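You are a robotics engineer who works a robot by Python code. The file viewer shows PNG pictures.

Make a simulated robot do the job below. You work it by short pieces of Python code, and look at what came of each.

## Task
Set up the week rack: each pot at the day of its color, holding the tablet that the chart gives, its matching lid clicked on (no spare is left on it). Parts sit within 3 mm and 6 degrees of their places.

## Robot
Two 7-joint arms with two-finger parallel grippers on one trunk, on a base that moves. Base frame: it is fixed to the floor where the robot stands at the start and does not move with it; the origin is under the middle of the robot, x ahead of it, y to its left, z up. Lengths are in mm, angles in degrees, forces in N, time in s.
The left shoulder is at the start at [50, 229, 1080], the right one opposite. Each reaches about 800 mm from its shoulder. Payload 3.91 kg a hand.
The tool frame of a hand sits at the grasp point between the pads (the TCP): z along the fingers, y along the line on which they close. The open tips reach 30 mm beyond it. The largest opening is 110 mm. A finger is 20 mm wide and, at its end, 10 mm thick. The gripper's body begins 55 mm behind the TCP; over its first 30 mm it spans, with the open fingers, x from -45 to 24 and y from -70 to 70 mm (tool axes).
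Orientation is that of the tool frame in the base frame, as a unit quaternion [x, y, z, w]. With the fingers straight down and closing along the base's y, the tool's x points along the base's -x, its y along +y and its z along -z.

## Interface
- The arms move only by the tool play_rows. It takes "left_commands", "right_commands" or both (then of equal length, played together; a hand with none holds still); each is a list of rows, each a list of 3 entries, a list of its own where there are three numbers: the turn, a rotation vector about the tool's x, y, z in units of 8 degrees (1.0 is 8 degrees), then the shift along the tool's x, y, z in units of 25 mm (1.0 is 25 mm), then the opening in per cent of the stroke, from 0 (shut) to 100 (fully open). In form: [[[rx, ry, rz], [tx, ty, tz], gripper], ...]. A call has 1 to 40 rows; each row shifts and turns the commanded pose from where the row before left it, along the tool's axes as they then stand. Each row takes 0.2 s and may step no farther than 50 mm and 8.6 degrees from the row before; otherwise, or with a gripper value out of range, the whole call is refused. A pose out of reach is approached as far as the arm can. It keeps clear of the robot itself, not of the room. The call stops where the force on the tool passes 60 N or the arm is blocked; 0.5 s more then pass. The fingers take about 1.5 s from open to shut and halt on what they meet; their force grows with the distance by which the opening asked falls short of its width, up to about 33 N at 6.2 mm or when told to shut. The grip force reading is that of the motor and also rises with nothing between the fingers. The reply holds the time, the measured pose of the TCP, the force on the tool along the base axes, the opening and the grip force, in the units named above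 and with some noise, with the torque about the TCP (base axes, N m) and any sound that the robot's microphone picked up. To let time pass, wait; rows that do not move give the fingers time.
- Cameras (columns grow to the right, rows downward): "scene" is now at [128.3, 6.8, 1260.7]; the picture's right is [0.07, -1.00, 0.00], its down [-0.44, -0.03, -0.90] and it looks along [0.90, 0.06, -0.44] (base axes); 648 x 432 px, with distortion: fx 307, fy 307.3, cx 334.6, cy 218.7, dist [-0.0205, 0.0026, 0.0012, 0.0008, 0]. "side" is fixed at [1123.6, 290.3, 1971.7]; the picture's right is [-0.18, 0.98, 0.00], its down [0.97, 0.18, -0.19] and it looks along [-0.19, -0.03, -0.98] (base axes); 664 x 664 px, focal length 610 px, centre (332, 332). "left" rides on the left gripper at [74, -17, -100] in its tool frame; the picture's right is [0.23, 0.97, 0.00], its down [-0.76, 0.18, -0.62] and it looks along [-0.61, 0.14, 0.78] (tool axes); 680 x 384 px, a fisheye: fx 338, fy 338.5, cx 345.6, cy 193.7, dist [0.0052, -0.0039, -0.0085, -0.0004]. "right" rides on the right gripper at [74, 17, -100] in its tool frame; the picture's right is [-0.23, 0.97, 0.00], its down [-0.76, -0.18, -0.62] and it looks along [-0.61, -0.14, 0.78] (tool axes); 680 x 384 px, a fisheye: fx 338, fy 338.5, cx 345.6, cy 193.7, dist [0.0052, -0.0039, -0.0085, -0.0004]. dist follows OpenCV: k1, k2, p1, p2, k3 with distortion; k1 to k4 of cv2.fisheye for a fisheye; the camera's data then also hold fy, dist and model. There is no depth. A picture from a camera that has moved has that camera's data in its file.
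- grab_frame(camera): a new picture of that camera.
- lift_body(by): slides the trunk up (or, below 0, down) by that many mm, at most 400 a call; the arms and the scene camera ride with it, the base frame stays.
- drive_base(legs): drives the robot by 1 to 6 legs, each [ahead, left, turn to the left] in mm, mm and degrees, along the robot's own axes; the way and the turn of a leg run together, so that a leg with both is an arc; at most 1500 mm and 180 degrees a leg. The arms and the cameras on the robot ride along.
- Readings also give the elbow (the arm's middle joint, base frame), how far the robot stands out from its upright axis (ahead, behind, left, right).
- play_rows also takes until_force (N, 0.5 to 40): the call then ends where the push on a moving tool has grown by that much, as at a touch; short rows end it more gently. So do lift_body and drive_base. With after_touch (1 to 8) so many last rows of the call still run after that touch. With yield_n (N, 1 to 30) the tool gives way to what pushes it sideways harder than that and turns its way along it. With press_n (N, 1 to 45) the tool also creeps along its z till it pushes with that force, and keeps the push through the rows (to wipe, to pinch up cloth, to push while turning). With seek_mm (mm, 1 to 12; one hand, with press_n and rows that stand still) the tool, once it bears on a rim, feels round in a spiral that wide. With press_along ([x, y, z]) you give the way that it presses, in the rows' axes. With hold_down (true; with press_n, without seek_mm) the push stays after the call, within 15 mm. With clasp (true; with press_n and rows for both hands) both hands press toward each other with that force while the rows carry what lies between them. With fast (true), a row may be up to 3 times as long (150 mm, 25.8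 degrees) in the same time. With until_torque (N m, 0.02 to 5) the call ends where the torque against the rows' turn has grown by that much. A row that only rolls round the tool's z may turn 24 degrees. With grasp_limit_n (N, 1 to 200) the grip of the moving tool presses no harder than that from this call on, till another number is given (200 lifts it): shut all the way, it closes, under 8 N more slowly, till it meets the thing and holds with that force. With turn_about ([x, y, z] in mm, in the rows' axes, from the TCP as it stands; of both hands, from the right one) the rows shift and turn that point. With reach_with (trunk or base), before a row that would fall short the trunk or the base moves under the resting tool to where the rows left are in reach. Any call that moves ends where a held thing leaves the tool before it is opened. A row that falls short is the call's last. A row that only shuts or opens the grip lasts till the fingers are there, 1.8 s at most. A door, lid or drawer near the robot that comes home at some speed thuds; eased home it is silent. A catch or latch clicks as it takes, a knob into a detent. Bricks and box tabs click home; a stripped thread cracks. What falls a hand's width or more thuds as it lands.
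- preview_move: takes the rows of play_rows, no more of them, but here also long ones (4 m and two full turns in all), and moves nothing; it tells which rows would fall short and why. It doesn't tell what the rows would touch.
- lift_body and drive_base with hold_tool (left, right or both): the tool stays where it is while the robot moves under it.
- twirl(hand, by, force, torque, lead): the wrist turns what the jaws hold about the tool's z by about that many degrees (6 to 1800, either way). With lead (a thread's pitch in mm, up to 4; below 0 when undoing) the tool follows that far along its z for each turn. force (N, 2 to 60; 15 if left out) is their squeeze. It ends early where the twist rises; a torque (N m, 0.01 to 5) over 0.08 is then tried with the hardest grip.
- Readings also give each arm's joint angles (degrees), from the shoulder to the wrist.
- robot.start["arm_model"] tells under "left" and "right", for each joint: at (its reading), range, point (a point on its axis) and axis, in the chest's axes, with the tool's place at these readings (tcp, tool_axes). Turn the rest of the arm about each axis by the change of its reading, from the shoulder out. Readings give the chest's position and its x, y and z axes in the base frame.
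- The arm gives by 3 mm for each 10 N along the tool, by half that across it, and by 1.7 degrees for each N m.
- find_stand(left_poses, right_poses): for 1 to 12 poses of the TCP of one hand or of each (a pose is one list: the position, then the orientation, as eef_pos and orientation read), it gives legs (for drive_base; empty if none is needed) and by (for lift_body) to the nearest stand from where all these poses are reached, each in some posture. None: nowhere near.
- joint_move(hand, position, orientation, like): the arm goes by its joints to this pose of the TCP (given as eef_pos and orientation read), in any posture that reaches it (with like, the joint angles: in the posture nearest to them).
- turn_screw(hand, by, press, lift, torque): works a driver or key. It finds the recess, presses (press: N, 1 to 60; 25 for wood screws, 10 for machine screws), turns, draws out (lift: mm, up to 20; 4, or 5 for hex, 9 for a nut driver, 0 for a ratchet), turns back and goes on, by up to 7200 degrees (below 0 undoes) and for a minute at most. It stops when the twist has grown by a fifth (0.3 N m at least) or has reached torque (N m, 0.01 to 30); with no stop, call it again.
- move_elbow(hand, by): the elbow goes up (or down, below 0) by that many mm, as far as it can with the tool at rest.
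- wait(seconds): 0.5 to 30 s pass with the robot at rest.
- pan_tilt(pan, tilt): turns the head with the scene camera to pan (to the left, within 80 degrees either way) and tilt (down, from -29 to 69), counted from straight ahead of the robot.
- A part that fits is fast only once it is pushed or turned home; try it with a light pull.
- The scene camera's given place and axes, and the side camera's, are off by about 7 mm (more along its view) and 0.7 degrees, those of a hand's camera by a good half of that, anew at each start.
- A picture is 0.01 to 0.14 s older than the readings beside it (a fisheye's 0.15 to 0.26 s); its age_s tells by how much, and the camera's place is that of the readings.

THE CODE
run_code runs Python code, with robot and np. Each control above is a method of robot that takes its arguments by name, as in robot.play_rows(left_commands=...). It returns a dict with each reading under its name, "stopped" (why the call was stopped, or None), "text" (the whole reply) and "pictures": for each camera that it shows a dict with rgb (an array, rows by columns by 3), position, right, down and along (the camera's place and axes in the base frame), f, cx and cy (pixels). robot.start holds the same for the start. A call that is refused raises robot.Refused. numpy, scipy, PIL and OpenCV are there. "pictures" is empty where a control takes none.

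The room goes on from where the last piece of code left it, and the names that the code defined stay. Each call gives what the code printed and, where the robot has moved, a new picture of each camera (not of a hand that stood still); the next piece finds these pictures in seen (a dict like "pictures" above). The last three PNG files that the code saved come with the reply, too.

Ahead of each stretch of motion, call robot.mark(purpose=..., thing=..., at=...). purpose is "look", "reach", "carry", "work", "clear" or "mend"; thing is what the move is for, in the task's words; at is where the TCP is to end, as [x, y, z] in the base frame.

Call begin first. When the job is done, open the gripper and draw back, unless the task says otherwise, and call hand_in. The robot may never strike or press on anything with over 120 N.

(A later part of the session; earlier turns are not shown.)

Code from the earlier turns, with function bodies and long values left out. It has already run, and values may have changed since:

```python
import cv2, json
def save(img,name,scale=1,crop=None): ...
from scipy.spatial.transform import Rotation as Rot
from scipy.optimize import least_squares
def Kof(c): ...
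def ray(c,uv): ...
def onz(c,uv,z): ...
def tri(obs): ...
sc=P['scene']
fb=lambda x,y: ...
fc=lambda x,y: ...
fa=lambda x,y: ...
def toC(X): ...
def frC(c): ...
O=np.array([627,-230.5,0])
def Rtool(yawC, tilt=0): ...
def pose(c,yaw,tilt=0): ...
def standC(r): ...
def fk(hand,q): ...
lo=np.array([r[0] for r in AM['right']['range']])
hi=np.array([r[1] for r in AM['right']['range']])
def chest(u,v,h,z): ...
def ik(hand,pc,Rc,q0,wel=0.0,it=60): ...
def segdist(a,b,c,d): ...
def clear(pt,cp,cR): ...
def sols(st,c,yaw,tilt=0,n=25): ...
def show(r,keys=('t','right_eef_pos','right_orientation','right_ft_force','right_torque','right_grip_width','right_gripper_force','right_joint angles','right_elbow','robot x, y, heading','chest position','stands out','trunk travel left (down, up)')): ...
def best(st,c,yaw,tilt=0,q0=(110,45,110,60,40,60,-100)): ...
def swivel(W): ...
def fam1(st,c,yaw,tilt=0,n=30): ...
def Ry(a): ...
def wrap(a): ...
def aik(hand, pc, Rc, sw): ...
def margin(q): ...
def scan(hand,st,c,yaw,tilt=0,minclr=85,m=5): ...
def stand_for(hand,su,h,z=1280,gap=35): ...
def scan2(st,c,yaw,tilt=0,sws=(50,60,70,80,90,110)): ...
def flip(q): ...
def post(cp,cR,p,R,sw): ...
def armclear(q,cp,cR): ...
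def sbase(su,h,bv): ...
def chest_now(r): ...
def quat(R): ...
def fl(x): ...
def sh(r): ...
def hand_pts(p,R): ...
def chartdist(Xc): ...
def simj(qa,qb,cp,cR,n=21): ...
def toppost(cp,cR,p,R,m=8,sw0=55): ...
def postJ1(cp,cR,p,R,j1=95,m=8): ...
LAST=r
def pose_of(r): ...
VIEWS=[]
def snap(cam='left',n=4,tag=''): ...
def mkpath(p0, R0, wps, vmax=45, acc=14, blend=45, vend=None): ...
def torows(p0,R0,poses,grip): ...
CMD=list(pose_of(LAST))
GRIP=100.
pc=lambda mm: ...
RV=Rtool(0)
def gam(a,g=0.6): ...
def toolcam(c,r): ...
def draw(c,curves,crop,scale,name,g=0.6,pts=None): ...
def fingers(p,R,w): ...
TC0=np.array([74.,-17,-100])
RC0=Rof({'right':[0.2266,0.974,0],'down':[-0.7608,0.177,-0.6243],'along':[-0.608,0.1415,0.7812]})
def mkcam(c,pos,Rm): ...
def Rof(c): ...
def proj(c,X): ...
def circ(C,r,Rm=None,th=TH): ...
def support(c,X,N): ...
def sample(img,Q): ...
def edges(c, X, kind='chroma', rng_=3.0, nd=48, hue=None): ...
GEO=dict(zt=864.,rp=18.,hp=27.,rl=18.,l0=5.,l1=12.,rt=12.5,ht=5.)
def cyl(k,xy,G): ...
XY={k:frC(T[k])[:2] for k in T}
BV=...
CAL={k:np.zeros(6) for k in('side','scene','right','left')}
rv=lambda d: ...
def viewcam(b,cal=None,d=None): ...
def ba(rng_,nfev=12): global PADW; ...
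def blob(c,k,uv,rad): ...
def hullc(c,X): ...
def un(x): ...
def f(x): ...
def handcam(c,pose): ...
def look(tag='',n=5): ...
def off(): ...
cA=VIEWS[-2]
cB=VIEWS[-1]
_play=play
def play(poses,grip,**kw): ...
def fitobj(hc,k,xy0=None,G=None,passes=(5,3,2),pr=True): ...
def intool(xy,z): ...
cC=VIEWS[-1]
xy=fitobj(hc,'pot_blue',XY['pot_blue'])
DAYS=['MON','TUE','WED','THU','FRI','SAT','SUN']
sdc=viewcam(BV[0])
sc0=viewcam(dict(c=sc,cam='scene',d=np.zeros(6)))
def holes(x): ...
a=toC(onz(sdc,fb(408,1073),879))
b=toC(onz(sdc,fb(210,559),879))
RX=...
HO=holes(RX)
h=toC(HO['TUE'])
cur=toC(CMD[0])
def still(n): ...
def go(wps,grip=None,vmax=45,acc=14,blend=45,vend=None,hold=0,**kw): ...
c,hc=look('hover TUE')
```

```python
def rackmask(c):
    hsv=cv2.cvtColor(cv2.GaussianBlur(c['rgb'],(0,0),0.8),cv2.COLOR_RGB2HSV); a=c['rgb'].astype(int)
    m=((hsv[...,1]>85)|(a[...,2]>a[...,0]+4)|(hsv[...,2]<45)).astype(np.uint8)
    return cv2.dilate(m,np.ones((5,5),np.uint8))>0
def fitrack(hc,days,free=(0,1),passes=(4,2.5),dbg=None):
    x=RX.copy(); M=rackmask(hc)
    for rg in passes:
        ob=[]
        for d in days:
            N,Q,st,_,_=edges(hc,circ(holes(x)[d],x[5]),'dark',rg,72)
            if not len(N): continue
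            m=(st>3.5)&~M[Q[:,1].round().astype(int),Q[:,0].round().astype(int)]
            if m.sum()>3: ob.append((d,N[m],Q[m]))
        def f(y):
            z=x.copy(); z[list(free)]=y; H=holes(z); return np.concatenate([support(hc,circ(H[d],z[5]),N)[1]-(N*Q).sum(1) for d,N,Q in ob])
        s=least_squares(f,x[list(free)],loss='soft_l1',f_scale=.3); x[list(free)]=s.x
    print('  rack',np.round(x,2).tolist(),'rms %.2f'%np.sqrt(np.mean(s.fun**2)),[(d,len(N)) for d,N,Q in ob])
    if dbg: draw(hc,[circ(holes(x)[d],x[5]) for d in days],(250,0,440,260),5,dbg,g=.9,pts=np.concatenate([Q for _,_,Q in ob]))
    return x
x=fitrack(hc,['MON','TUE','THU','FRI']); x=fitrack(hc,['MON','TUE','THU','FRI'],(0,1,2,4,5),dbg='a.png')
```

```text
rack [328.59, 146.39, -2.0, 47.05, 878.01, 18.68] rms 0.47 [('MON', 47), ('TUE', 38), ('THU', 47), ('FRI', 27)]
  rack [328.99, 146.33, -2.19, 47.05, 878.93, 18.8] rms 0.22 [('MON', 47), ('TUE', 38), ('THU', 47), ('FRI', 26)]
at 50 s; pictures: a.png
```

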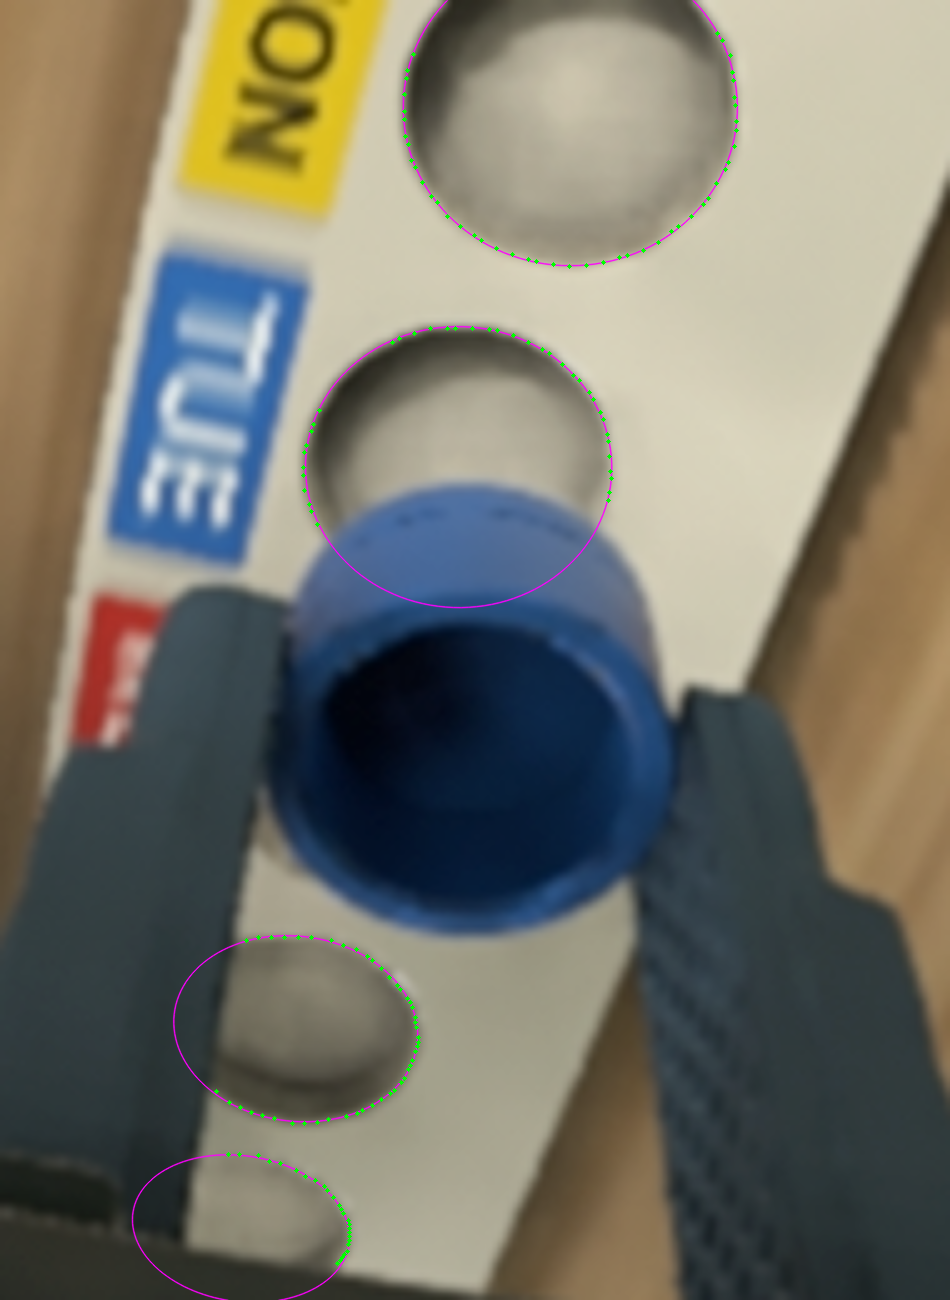

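```python
RX=x.copy(); RX[4]=878.7; HO=holes(RX)
def toolview(c): return mkcam(c,TC0+CAL['left'][:3],RC0@rv(CAL['left'][3:]))
def heldcyl(k,x,zb,tilt=0):
    # zb: tool z of the part's lowest point; tilt about the closing line
    if k[:3]=='pot': r,a,b=GEO['rp'],0,GEO['hp']
    elif k[:3]=='lid': r,a,b=GEO['rl'],GEO['l0'],GEO['l1']
    else: r,a,b=GEO['rt'],0,GEO['ht']
    X=np.r_[circ([0,0,-a],r),circ([0,0,-b],r)]
    return X@rv([0,tilt,0]).T+[x[0],x[1],zb]
def fitheld(c,k,zb,tilt=0,x0=(0,0),dbg=None,passes=(6,3,2)):
    tv=toolview(c); x=np.array(x0,float)
    for rg in passes:
        N,Q,st,_,_=edges(tv,heldcyl(k,x,zb,tilt),'bright' if k[:2]=='wh' else 'chroma',rg,72)
        a=np.degrees(np.arctan2(N[:,1],N[:,0])); m=(np.abs(wrap(a+80))<58)|(np.abs(wrap(a-103))<48); m&=st>.3*np.median(st[m]); N,Q=N[m],Q[m]
        s=least_squares(lambda y:np.r_[support(tv,heldcyl(k,y,zb,tilt),N)[1]+y[2]-(N*Q).sum(1),y[2]*.5],[*x,0],loss='soft_l1',f_scale=.3); x=s.x[:2]
    print('  held',k,np.round(x,2).tolist(),'dr %.2f rms %.2f n %d st %.0f'%(s.x[2],np.sqrt(np.mean(s.fun**2)),len(N),np.median(st[m])))
    if dbg: draw(tv,[heldcyl(k,x,zb,tilt)],(275,70,415,210),6,dbg,g=.8,pts=Q)
    return x
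ZB=908.5-GEO['zt']
fitheld(VIEWS[-2],'pot_blue',ZB); hx=fitheld(c,'pot_blue',ZB)
tg=HO['TUE']+[0,0,5]-RV@[hx[0],hx[1],ZB]
r=go([(toC(tg),RV)],vmax=20,acc=8,vend=4,hold=2)
c,hc=look('over TUE'); hx=fitheld(c,'pot_blue',ZB); x=fitrack(hc,['MON','TUE','THU'],dbg='a.png')
p,R=pose_of(LAST); print('hole - pot',toC(holes(x)['TUE'])-toC(p+R@[hx[0],hx[1],ZB]))
```

```text
held pot_blue [-0.22, 0.41] dr -0.24 rms 0.22 n 42 st 12
  held pot_blue [-0.14, 0.17] dr -0.52 rms 0.21 n 42 st 14
t 51.0 stop None C [281.3 147.5 928.7] yaw 0.0 z-axis uv [-0.08, 0.14] F [0.3, -0.2, -0.4] Tq [-0.01, 0.0, 0.0] w 34.4 gf 11.6
   q [  81.   46. -106.   67.   93.  -67.  -24.] sw 74 clr 83 chest [ 410.9  783.8 1275.3] []
   rows 7 err [-0.8 -0.8 -0.3] [0.14, -0.08, -0.02]
   >> ['left_mean force: [-0.05, -0.07, -0.26]']
  held pot_blue [0.0, 0.28] dr -0.14 rms 0.22 n 42 st 15
  rack [327.5, 145.62, -2.19, 47.05, 878.7, 18.8] rms 0.52 [('MON', 47), ('TUE', 6), ('THU', 26)]
hole - pot [-0.8  0.1 -4.7]
at 51 s; pictures: scene, left, side, a.png
```

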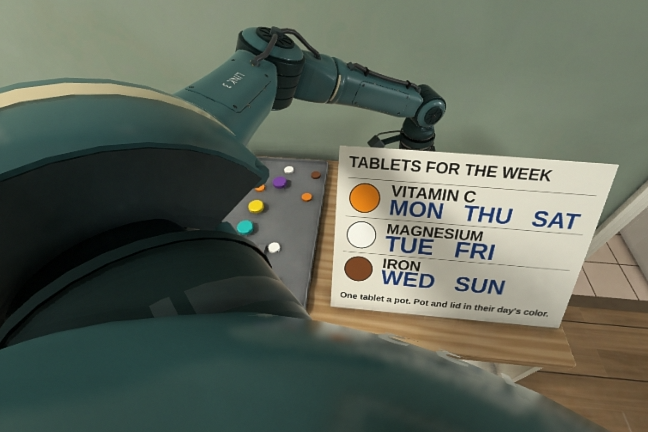

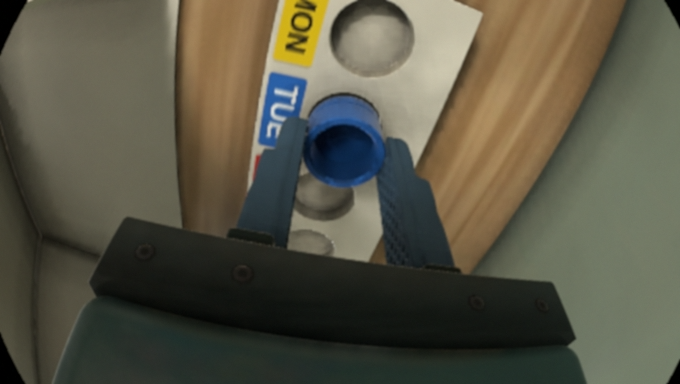

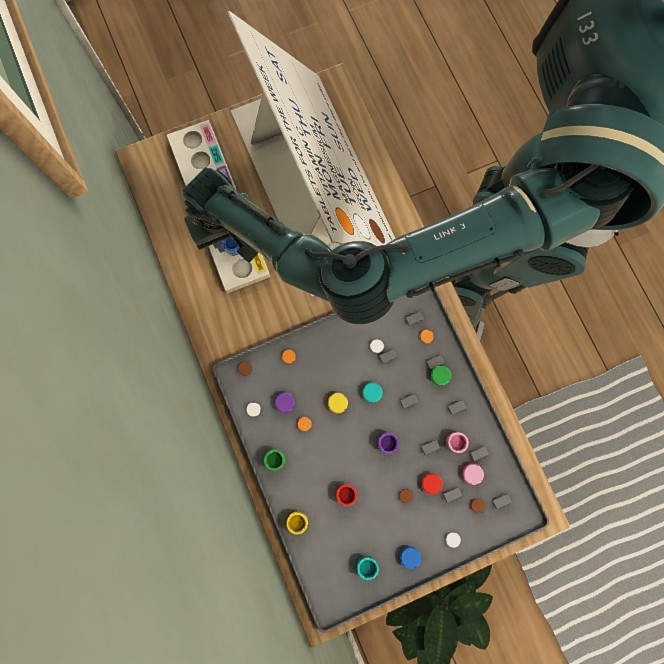

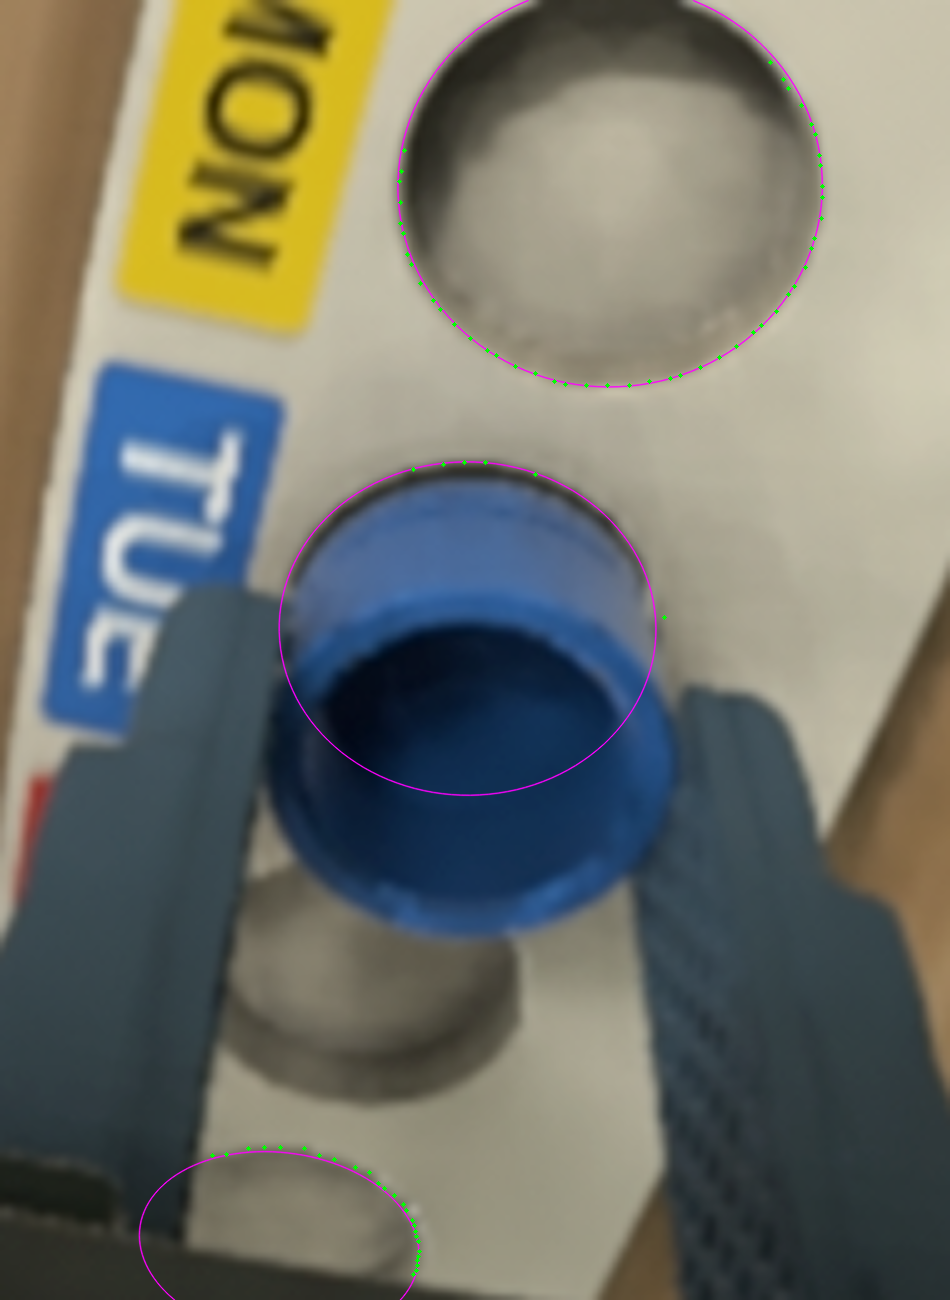

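```python
x=fitrack(hc,['MON','TUE','WED','THU'],(0,1,2,4)); dlt=holes(x)['TUE']-(p+R@[hx[0],hx[1],ZB]); print(toC(dlt+O))
def insert(dlt,depth,f=4,step=4.5,**kw):
    p0=CMD[0]; ps=[(p0+[dlt[0],dlt[1],min(0,dlt[2]+2.5)],CMD[1])]; z0=ps[0][0][2]; z1=p0[2]+dlt[2]-depth; n=int(np.ceil((z0-z1)/step))
    ps+=[(np.r_[ps[0][0][:2],z],CMD[1]) for z in np.linspace(z0,z1,n+1)[1:]]
    return play(ps,GRIP,until_force=f,**kw)
r=insert(dlt,12.5,f=4,step=3.5); print(r['text'])
c,hc=look('in TUE'); fitheld(c,'pot_blue',ZB,dbg='a.png')
```

```text
rack [327.17, 145.47, -2.18, 47.05, 877.9, 18.8] rms 0.38 [('MON', 47), ('TUE', 6), ('WED', 35), ('THU', 27)]
[-1.1 -0.1 -5.5]
t 52.9 stop stopped in row 6 (left hand): the force on the tool changed by as much as was asked; the commanded pose now lies on the row's line, as far along as the tool got C [279.8 147.8 914.7] yaw 0.0 z-axis uv [-0.08, 0.14] F [-1.0, -0.7, 1.0] Tq [-0.01, 0.0, -0.02] w 34.4 gf 11.5
   q [  79.   45. -105.   65.   93.  -66.  -25.] sw 74 clr 75 chest [ 411.1  784.  1275.2] []
   >> ["stopped in row 6 (left hand): the force on the tool changed by as much as was asked; the commanded pose now lies on the row's line, as far along as the tool got"]
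t: 52.9
left_eef_pos: [777.8, 47.7, 914.7]
left_orientation: [0.957, 0.29, -0.001, -0.001]
left_ft_force: [-1.0, -0.7, 1.0]
left_torque: [-0.01, 0.0, -0.02]
left_grip_width: 34.4
left_gripper_force: 11.5
left_joint angles: [79.2, 44.7, -105.2, 64.7, 93.1, -66.2, -24.8]
left_elbow: [906.2, 289.0, 1226.5]
right_eef_pos: [324.7, 365.6, 1307.6]
right_orientation: [0.772, 0.635, 0.001, 0.0]
right_ft_force: [-0.2, 0.7, -0.5]
right_torque: [0.0, 0.03, 0.0]
right_grip_width: 109.9
right_gripper_force: 0.0
right_joint angles: [-17.2, 145.7, 50.3, 115.9, -35.2, 81.8, -124.3]
right_elbow: [122.8, 587.8, 1525.3]
left joints allow a turn about the tool's z of: [140.0, -190.0]
trunk travel left (down, up): [-495.0, 8.0]
robot x, y, heading: [534.2, 649.4, -101.4]
stands out: [599.0, 295.0, 498.0, 462.0]
chest position: [534.0, 649.8, 1275.2]
chest axes: [[-0.1938, -0.981, 0.0002], [0.981, -0.1938, 0.0001], [0.0, 0.0002, 1.0]]
head pan, tilt: [50.0, 50.0]
stops so far: 1
stopped in row 6 (left hand): the force on the tool changed by as much as was asked; the commanded pose now lies on the row's line, as far along as the tool got
  held pot_blue [-1.08, 0.97] dr -1.09 rms 0.48 n 21 st 8
at 53 s; pictures: scene, left, side, a.png
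```

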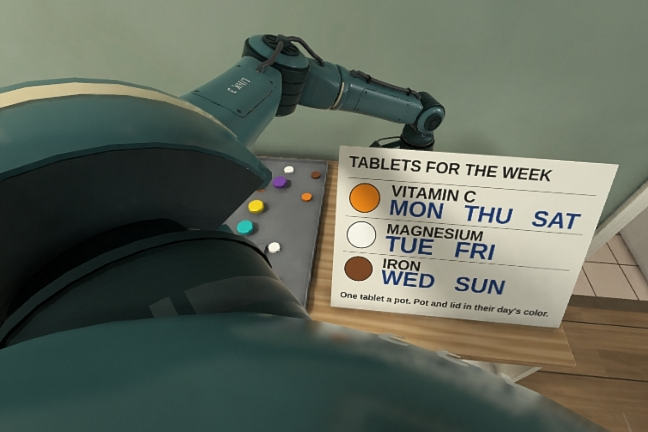

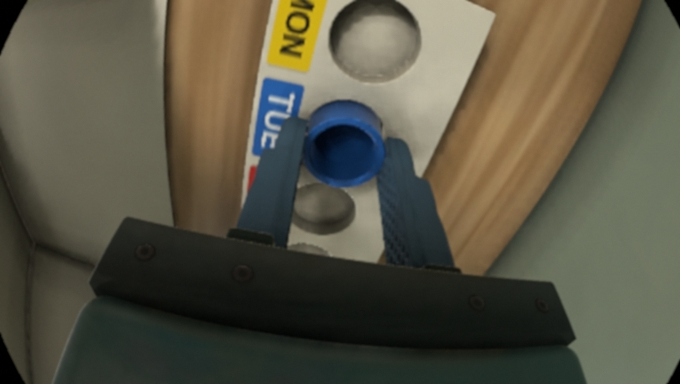

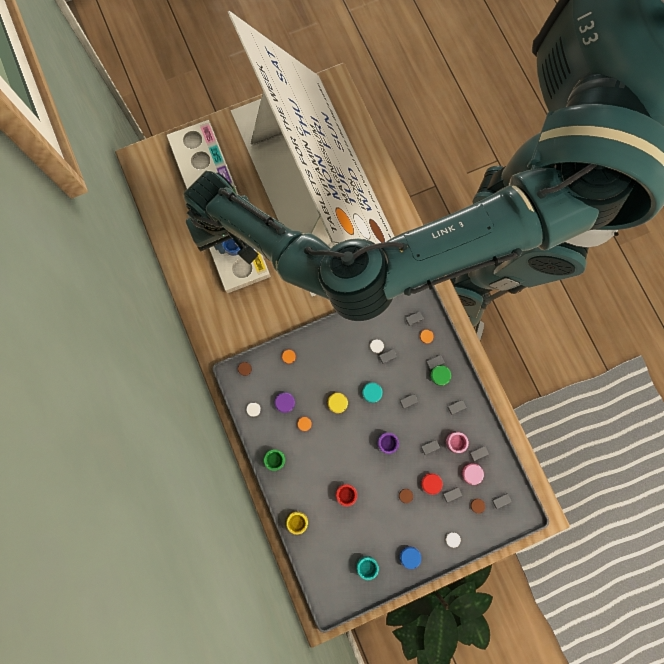

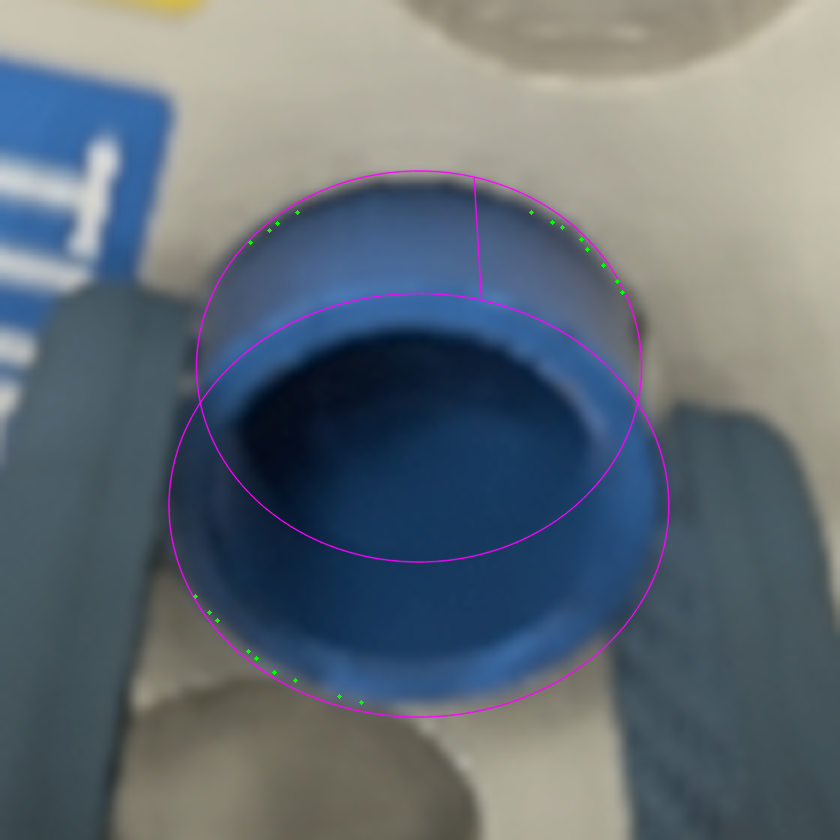

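```python
RX[:3]=[327.6,145.7,-2.15]; RX[4]=878.0; HO=holes(RX); ZFLOOR=869.5
ch=[v for v in VIEWS if v['tag']=='hover TUE'][0]; hh=handcam(ch,ch['pose'])
print('wall',toC(onz(hh,[(579,2),(530,118),(457,240)],860)),'chart base',toC(onz(hh,[(205,10),(199,200)],861)))
print('wall',toC(onz(viewcam(BV[8]),[(669,25),(610,150),(530,265)],860)))
def simrows(q,poses,cp,cR,w=np.ones(7),null=0):
    q=np.array(q,float); out=[]
    for pn,Rn in poses:
        pc_,Rc=cR.T@(pn-cp),cR.T@Rn
        for k in range(14):
            p,R,pt,ax=fk('left',q); e=np.r_[(pc_-p)/300,Rot.from_matrix(Rc@R.T).as_rotvec()]; J=np.r_[(np.cross(ax,p-pt)/300).T,ax.T]
            if np.linalg.norm(e)<3e-4: break
            W=w*np.where(np.minimum(q-lo,hi-q)<.5,.02,1); dq=W*(J.T@np.linalg.solve((J*W)@J.T+1e-5*np.eye(6),e)); s=np.abs(dq).max()
            q=np.clip(q+np.degrees(dq*min(1,.04/s)),lo,hi)
        out.append(q.copy())
    return np.array(out)
cp,cR=chest_now(LAST)
ps=mkpath(frC([580,179,908]),RV,[(frC([580,179,965]),RV),(frC([450,147,975]),RV),(frC([281,147,972]),RV)],blend=35)
qq=simrows([80,91,-115,93,88,-56,-42],ps,cp,cR); print(qq[-1],'real 84 48 -103 70 93 -73 -23')
print(simrows([84,48,-103,70,93,-73,-23],mkpath(frC([283,147,974]),RV,[(frC([280,148,914.7]),RV)]),cp,cR)[-1],'real 79.2, 44.7, -105.2, 64.7, 93.1, -66.2, -24.8')
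print(simrows([85.8,146.7,-100,123,86.1,-78,-68.3],mkpath(frC([758,350,1040]),RV,[(frC([533,250,970]),RV)]),cp,cR)[-1],'real 89.5, 98.3, -112.8, 116.0, 79.7, -69.2, -25.5')
```

```text
wall [[395.6   6.2 860. ]
 [297.    3.9 860. ]
 [161.7   6.4 860. ]] chart base [[316.3 245.4 861. ]
 [155.3 246.8 861. ]]
wall [[681.7   8.1 860. ]
 [548.6   7.8 860. ]
 [393.3   3.7 860. ]]
[  85.4   48.  -104.3   70.2   93.1  -72.2  -23. ] real 84 48 -103 70 93 -73 -23
[  78.4   44.8 -103.9   64.6   91.9  -66.5  -24.7] real 79.2, 44.7, -105.2, 64.7, 93.1, -66.2, -24.8
[  94.3   98.9 -116.6  116.2   79.1  -70.4  -25.7] real 89.5, 98.3, -112.8, 116.0, 79.7, -69.2, -25.5
at 53 s; pictures: none, as the robot has not moved
```

```python
def check(wps,**kw):
    ps=mkpath(CMD[0],CMD[1],[(frC(w[0]),w[1]) for w in wps],**kw); cp,cR=chest_now(LAST); qq=simrows(LAST['left_joint angles'],ps,cp,cR)
    H=[toC(hand_pts(p,R)) for p,R in ps]; err=max(np.linalg.norm(cp+cR@fk('left',q)[0]-p) for q,(p,_) in zip(qq,ps))
    mm=np.minimum(qq-lo,hi-qq).min(0); ac=[armclear(q,cp,cR) for q in qq]
    print('  plan rows',len(ps),'end q',np.round(qq[-1]),'margin %.0f(j%d)'%(mm.min(),mm.argmin()+1),'arm clr min %.0f end %.0f'%(min(ac),ac[-1]),'hand-chart %.0f wall %.0f'%(min(chartdist(h).min() for h in H),min(h[:,1].min() for h in H)-6),'err %.1f'%err)
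    return dict(arm=min(ac),end=ac[-1],chart=min(chartdist(h).min() for h in H),wall=min(h[:,1].min() for h in H)-6,err=err,q=qq)
def potgrasp(k,R): return toC(np.r_[XY[k],GEO['zt']+GEO['hp']-4.2]-R@[0,0,26])
def release_go(wps,g0,g1=None,**kw):
    # first row opens the fingers, the rest lifts and travels
    ps=mkpath(CMD[0],CMD[1],[(frC(w[0]),w[1]) for w in wps],kw.pop('vmax',45),kw.pop('acc',14),kw.pop('blend',35),kw.pop('vend',5)); ps=[tuple(CMD)]+ps+[ps[-1]]*kw.pop('hold',1)
    g=[g0]*4+[g0 if g1 is None else g1]*(len(ps)-4)
    return play(ps,g,**kw)
RY=Rtool(90,10); g=potgrasp('pot_yellow',RY); cur=toC(CMD[0]); print(g)
wps=[([cur[0],cur[1],968],RV),([450,150,975],RV),([g[0]-30,135,975],RY),(g+[0,0,45],RY)]
k=check(wps,blend=35,vend=6); check(wps+[(g,RY)],blend=35,vend=6)
assert k['wall']>12 and k['chart']>20 and k['err']<1.5
robot.mark(purpose='clear',thing='blue pot',at=fl(frC(wps[0][0])))
r=play([tuple(CMD)],pc(47))
robot.mark(purpose='reach',thing='yellow pot',at=fl(frC(g)))
r=go(wps,pc(54),blend=35,vend=6,hold=1)
c,hc=look('hover yellow'); xy=fitobj(hc,'pot_yellow')
```

```text
[792.1  63.4 906.3]
  plan rows 23 end q [  89.   93. -125.   50.  115.  -54.   -4.] margin 22(j3) arm clr min 82 end 328 hand-chart 39 wall 23 err 0.1
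  plan rows 24 end q [  79.   85. -134.   43.  138.  -45.  -13.] margin 13(j3) arm clr min 82 end 308 hand-chart 39 wall 23 err 0.1
t 53.5 stop None C [279.9 147.7 914.6] yaw 0.0 z-axis uv [-0.08, 0.14] F [-0.3, -0.3, -0.1] Tq [-0.01, 0.04, 0.0] w 47.4 gf 0.2
   q [  79.   45. -105.   65.   93.  -66.  -25.] sw 74 clr 75 chest [ 410.9  783.8 1275.3] []
   rows 1 err [ 0.1 -0.1 -0.1] [0.0, 0.0, 0.0]
   >> ['left_mean force: [0.02, 0.47, 0.19]']
t 58.4 stop None C [793.4  63.9 952.4] yaw 89.6 z-axis uv [-0.27, -9.71] F [0.1, -0.1, 0.5] Tq [-0.02, 0.0, -0.02] w 54.4 gf 0.0
   q [  87.   94. -121.   51.  114.  -54.   -4.] sw 58 clr 329 chest [ 410.9  783.9 1273.7] []
   rows 24 err [1.3 0.5 1.1] [0.27, 0.24, 0.36]
  fit pot_yellow [795.3  55.8] moved [ 3.2 -3.1] n 48 rms 0.25 dr -0.37 st 25
at 58 s; pictures: scene, left, side
```

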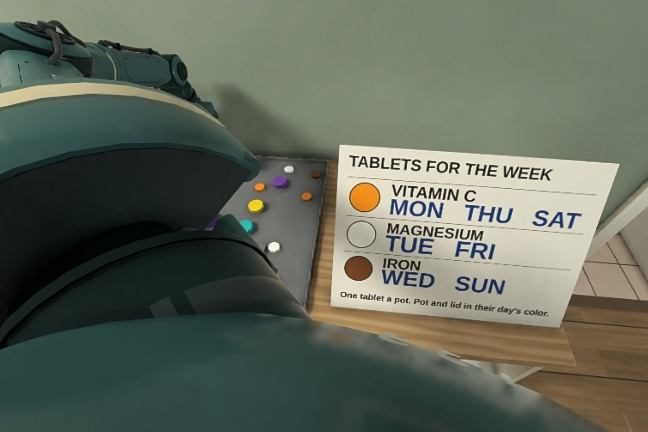

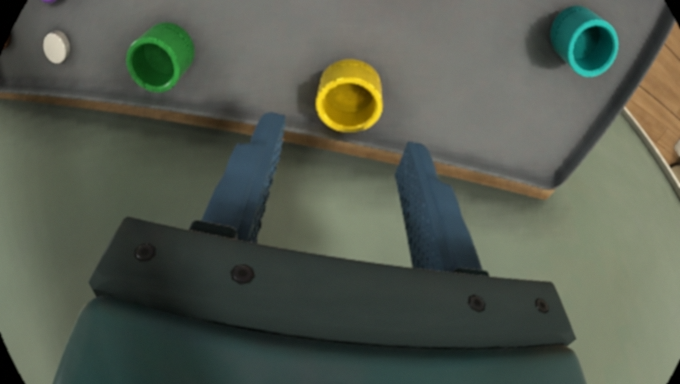

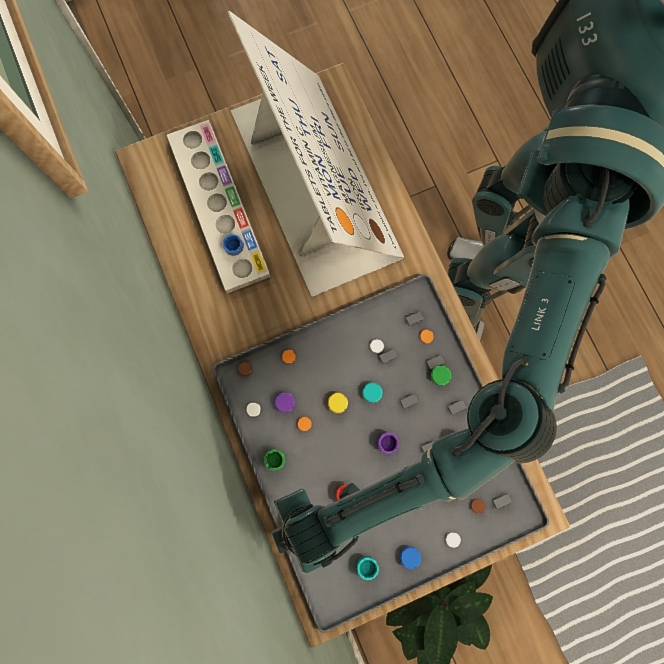

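```python
for k in('pot_green','pot_teal','wh2'): fitobj(hc,k)
print('wall',toC(onz(hc,[(100,109),(250,136),(470,182)],860)))
BV.append(dict(c=c,cam='left',pose=c['pose'],names=['pot_yellow','pot_green','pot_teal','wh2'],d=np.zeros(6)))
def graspto(k,xy,R,zc,tz):
    # command that puts tool point (0,0,tz) on the part's axis at height zc, relative to the present reading
    return toC(np.r_[xy,zc]-R@[0,0,tz]-off()*[.5,.5,.5])
g=graspto('pot_yellow',xy,RY,GEO['zt']+GEO['hp']-4.2,26); print(g); k=check([(g,RY)])
assert k['wall']>12
r=go([(g,RY)],vmax=20,acc=8,vend=4,hold=1)
c,hc=look('at yellow'); xy=fitobj(hc,'pot_yellow'); it=intool(xy,GEO['zt']+GEO['hp']-4.2); print(it)
assert abs(it[0])<3.5 and abs(it[1])<4
r=play([tuple(CMD)],0)
c,hc=look('hold yellow'); ZB=intool(xy,GEO['zt'])[2]; print(ZB); hx=fitheld(c,'pot_yellow',ZB,10,(3,0),dbg='a.png')
```

```text
fit pot_green [681.2  61.3] moved [ 3.7 -3.3] n 48 rms 0.16 dr -0.42 st 12
  fit pot_teal [912.2 136.4] moved [ 2.9 -3.6] n 41 rms 0.22 dr -0.38 st 26
  fit wh2 [579.9  59.1] moved [ 1.1 -3.8] n 47 rms 0.54 dr -1.07 st 37
wall [[610.6   2.9 860. ]
 [737.1  -0.3 860. ]
 [905.6  -1.3 860. ]]
[794.7  60.1 905.8]
  plan rows 3 end q [  75.   84. -130.   41.  140.  -46.  -14.] margin 17(j3) arm clr min 304 end 304 hand-chart 331 wall 19 err 0.1
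t 59.8 stop None C [795.   59.5 905.8] yaw 89.6 z-axis uv [-0.22, -9.81] F [0.8, 0.0, 0.4] Tq [0.0, -0.04, 0.02] w 54.4 gf 0.0
   q [  71.   83. -129.   40.  143.  -46.  -16.] sw 34 clr 303 chest [ 411.6  782.9 1279.5] []
   rows 6 err [ 0.3 -0.6  0. ] [0.22, 0.14, 0.36]
  fit pot_yellow [792.2  58.9] moved [ 0.1 -0. ] n 48 rms 0.23 dr -0.77 st 23
[ 3.7 -2.7 24.8]
Traceback (most recent call last):
  File "code38", line 12, in <module>
    assert abs(it[0])<3.5 and abs(it[1])<4
           ^^^^^^^^^^^^^^^^^^^^^^^^^^^^^^^
AssertionError
at 60 s; pictures: scene, left, side
```

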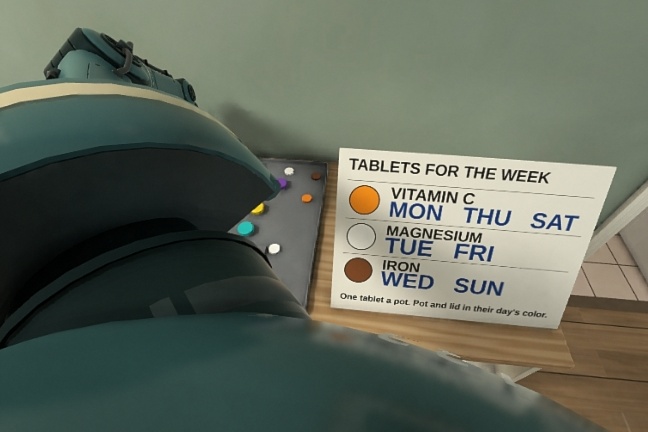

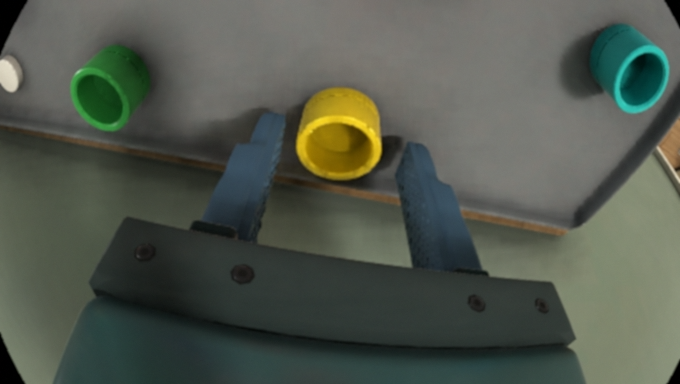

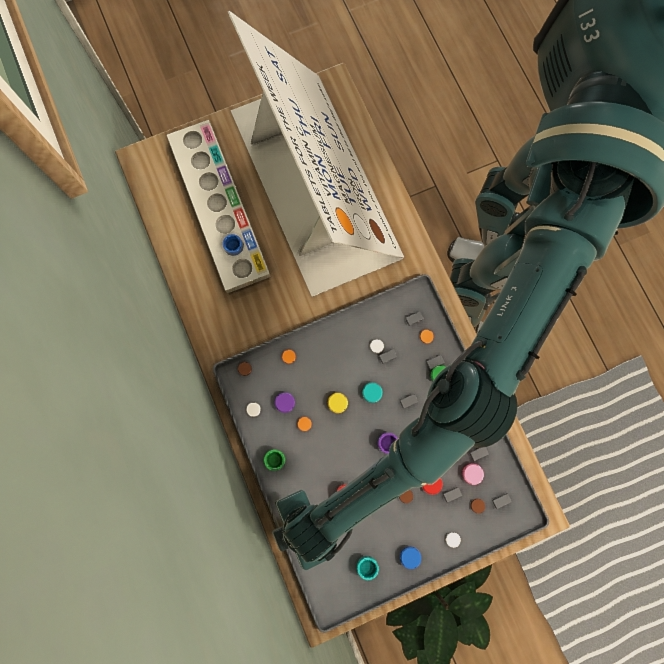

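```python
BV.pop()
r=play([tuple(CMD)],0)
c,hc=look('hold yellow'); xy=fitobj(hc,'pot_yellow',xy); ZB=intool(xy,GEO['zt'])[2]; print(ZB); hx=fitheld(c,'pot_yellow',ZB,10,(6,0),dbg='a.png')
for k in('pot_green','pot_teal'): fitobj(hc,k)
BV.append(dict(c=c,cam='left',pose=c['pose'],names=['pot_green','pot_teal'],d=np.zeros(6)))
RM=Rtool(0,10); cur=toC(CMD[0]); h=toC(HO['MON']+[0,0,5]-RM@[hx[0],hx[1],ZB]); print(h)
wps=[([cur[0],cur[1]+4,955],RY),([cur[0]-40,135,975],RY),([450,148,975],RM),([h[0],h[1],968],RM),(h,RM)]
k=check(wps,blend=30,vend=5)
```

```text
t 61.3 stop None C [794.4  59.4 905.9] yaw 89.9 z-axis uv [-0.04, -9.86] F [0.3, 0.3, -0.4] Tq [-0.01, -0.03, 0.02] w 34.7 gf 11.8
   q [  72.   83. -129.   40.  142.  -46.  -16.] sw 35 clr 303 chest [ 411.5  783.1 1279.5] []
   rows 1 err [-0.3 -0.6  0.1] [0.04, 0.09, 0.12]
   >> ['left_mean force: [0.02, 0.05, -0.12]']
  fit pot_yellow [794.7  57.3] moved [ 2.6 -1.6] n 46 rms 0.36 dr -0.07 st 24
42.38157527464601
  held pot_yellow [5.2, 0.36] dr 0.04 rms 0.17 n 40 st 25
  fit pot_green [676.6  62.1] moved [-0.9 -2.4] n 48 rms 0.31 dr 0.03 st 15
  fit pot_teal [909.6 138.7] moved [ 0.4 -1.3] n 42 rms 0.31 dr 0.08 st 28
[329.8 146.1 925.6]
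  plan rows 24 end q [  80.   59. -106.   77.   96.  -55.  -29.] margin 19(j3) arm clr min 93 end 93 hand-chart 39 wall 20 err 0.1
at 61 s; pictures: scene, left, side, a.png
```

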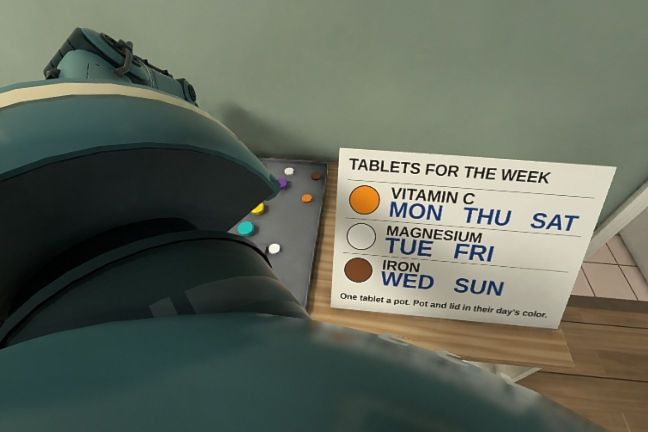

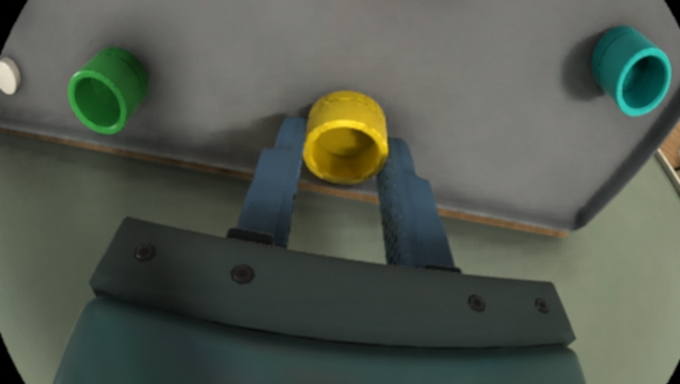

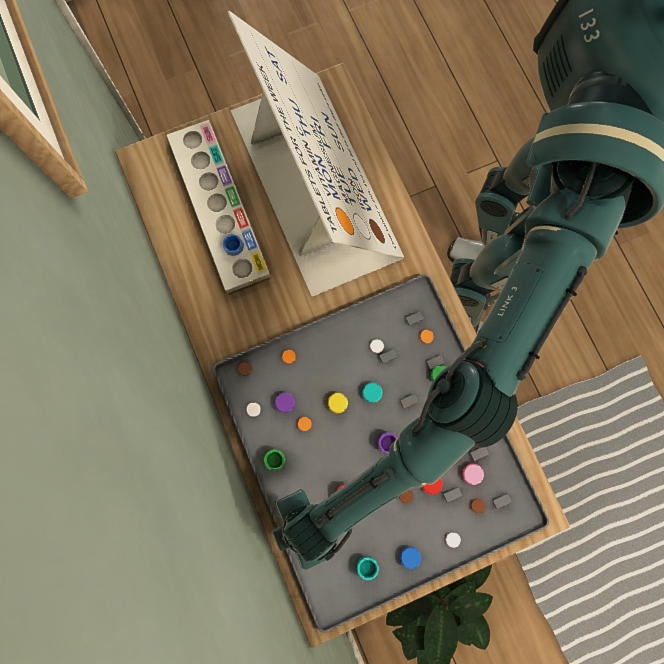

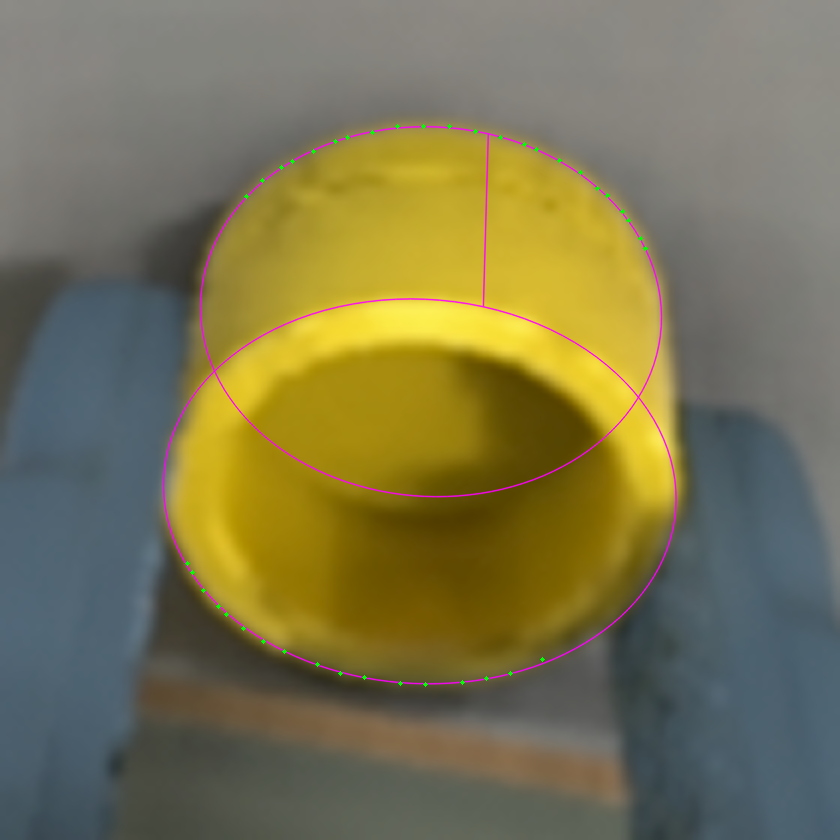

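```python
def go(wps,grip=None,vmax=45,acc=14,blend=30,vend=7,settle=False,**kw):
    ps=mkpath(CMD[0],CMD[1],[(frC(w[0]),w[1]) for w in wps],vmax,acc,blend,vend)
    if settle:
        a,b=ps[-2][0] if len(ps)>1 else CMD[0],ps[-1][0]
        ps=ps[:-1]+[(b+(a-b)*.2,ps[-1][1]),ps[-1],ps[-1]]
    return play(ps,GRIP if grip is None else grip,**kw)
h=toC(HO['MON']+[0,0,8]-RM@[hx[0],hx[1],ZB]); wps[-1]=(h,RM); wps[-2]=([h[0],h[1],968],RM)
robot.mark(purpose='carry',thing='yellow pot',at=fl(frC(h-[0,0,16.5])))
r=go(wps,settle=True)
c,hc=look('over MON'); hx=fitheld(c,'pot_yellow',ZB,10,hx); x=fitrack(hc,['MON','WED','THU'],dbg='a.png'); x2=fitrack(hc,['MON']); x3=fitrack(hc,['MON','WED','THU'],(0,1,4))
p,R=pose_of(LAST); dlt=holes(x)['MON']-(p+R@[hx[0],hx[1],ZB]); print(toC(dlt+O))
```

```text
t 66.5 stop None C [330.5 143.8 929.5] yaw 0.4 z-axis uv [-9.89, -0.02] F [1.1, -0.1, -1.2] Tq [0.0, 0.02, 0.03] w 34.6 gf 11.6
   q [  77.   60. -102.   78.   94.  -58.  -28.] sw 76 clr 94 chest [ 411.2  782.7 1279.8] []
   rows 24 err [ 0.7 -2.3  0.9] [-0.02, 0.06, -0.37]
  held pot_yellow [5.38, 0.15] dr 0.14 rms 0.24 n 42 st 22
  rack [326.49, 145.06, -2.15, 47.05, 878.0, 18.8] rms 0.44 [('MON', 21), ('WED', 30), ('THU', 6)]
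  rack [326.66, 144.84, -2.15, 47.05, 878.0, 18.8] rms 0.55 [('MON', 22)]
  rack [326.85, 145.16, -2.15, 47.05, 878.49, 18.8] rms 0.37 [('MON', 20), ('WED', 30), ('THU', 6)]
[-2.   1.4 -8.8]
at 67 s; pictures: scene, left, side, a.png
```

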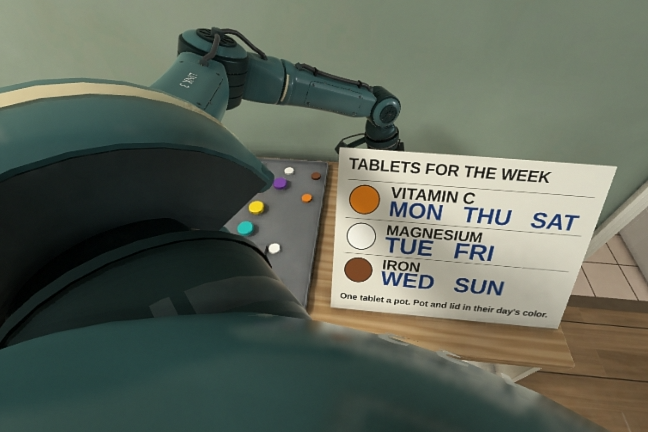

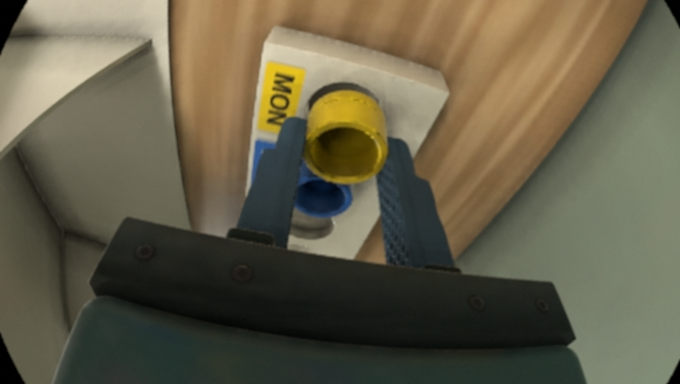

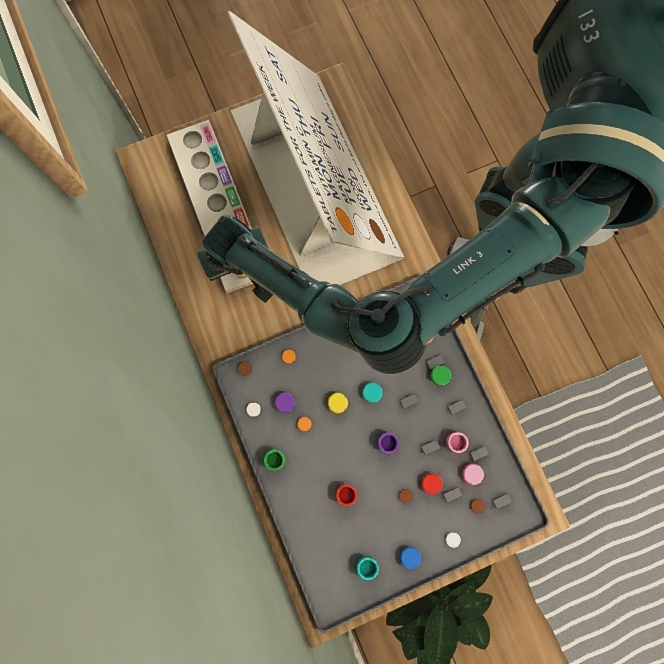

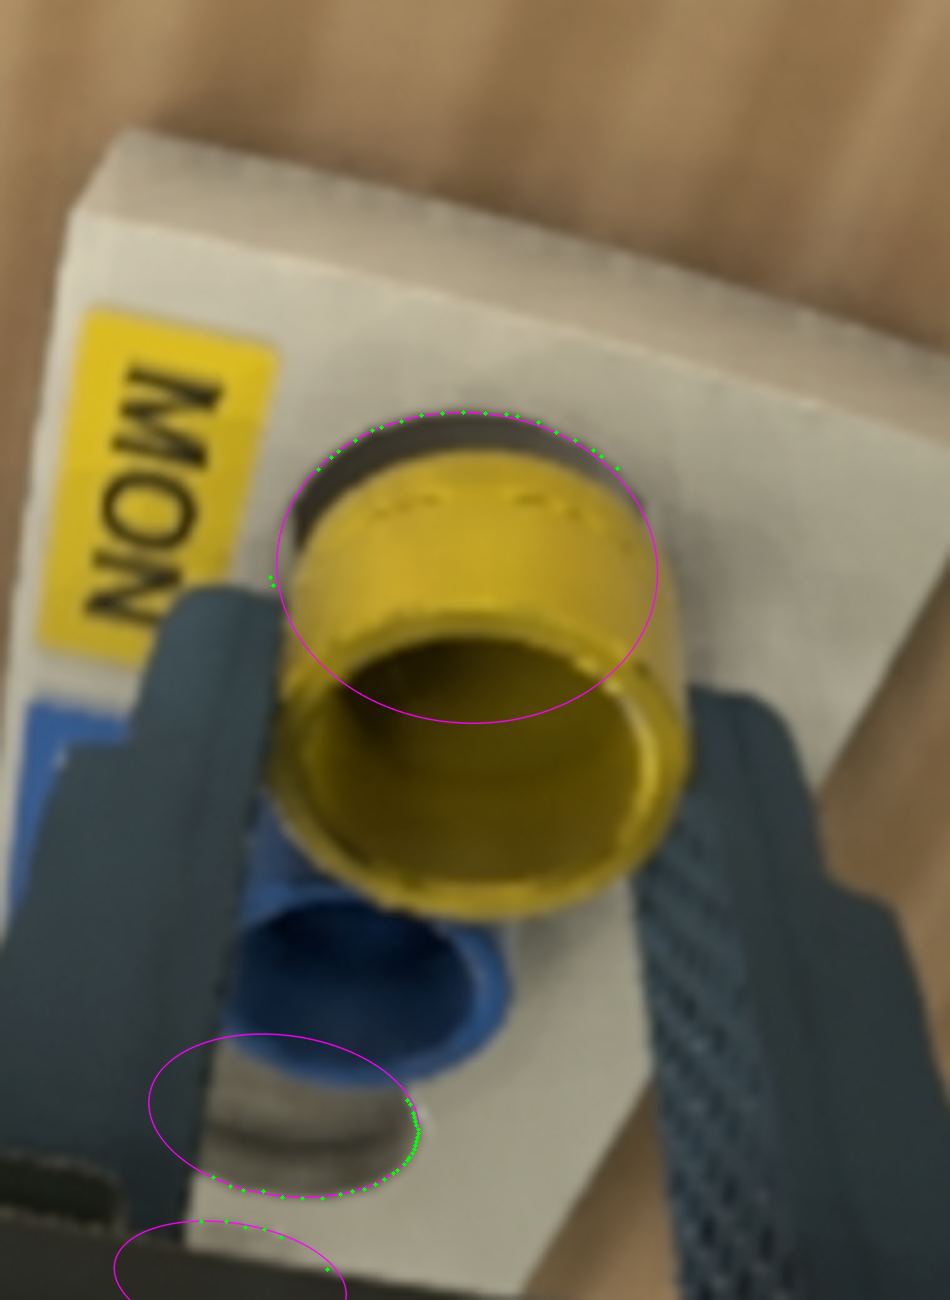

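```python
_play0=_play
def _play(poses,grip,**kw):
    global LAST,GRIP
    rows=torows(CMD[0],CMD[1],poses,grip); r=robot.play_rows(left_commands=rows,**kw); LAST=r; GRIP=rows[-1][2]
    p,R=pose_of(r); sh(r)
    if r['stopped'] and "lies on the row's line" in r['stopped']: CMD[0]=np.r_[poses[-1][0][:2],p[2]]; CMD[1]=poses[-1][1]
    elif r['stopped']: CMD[0],CMD[1]=p,R
    else: CMD[0],CMD[1]=poses[-1]
    print('   rows',len(rows),'err',toC(p)-toC(CMD[0]),np.round(np.degrees(Rot.from_matrix(CMD[1].T@R).as_rotvec()),2).tolist())
    return r
dlt=(dlt+holes(x3)['MON']-(p+R@[hx[0],hx[1],ZB]))/2
r=insert(dlt,11.5,f=4,step=4)
p,R=pose_of(LAST); print('pot bottom',toC(p+R@[hx[0],hx[1],ZB]))
c,hc=look('in MON'); draw(hc,[circ(HO['MON'],18.8)],(275,70,415,210),6,'a.png',g=.8)
```

```text
t 68.2 stop stopped in row 5 (left hand): the force on the tool changed by as much as was asked; the commanded pose now lies on the row's line, as far along as the tool got C [329.1 145.6 913.6] yaw 0.3 z-axis uv [-9.93, -0.12] F [1.0, 0.4, 0.1] Tq [0.01, -0.01, 0.0] w 34.6 gf 12.0
   q [  76.   58. -103.   76.   94.  -55.  -29.] sw 74 clr 87 chest [ 411.8  783.7 1282.1] []
   rows 5 err [ 1.1 -1.9  0. ] [-0.12, 0.02, -0.25]
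   >> ["stopped in row 5 (left hand): the force on the tool changed by as much as was asked; the commanded pose now lies on the row's line, as far along as the tool got"]
pot bottom [327.  145.4 870.9]
at 68 s; pictures: scene, left, side, a.png
```

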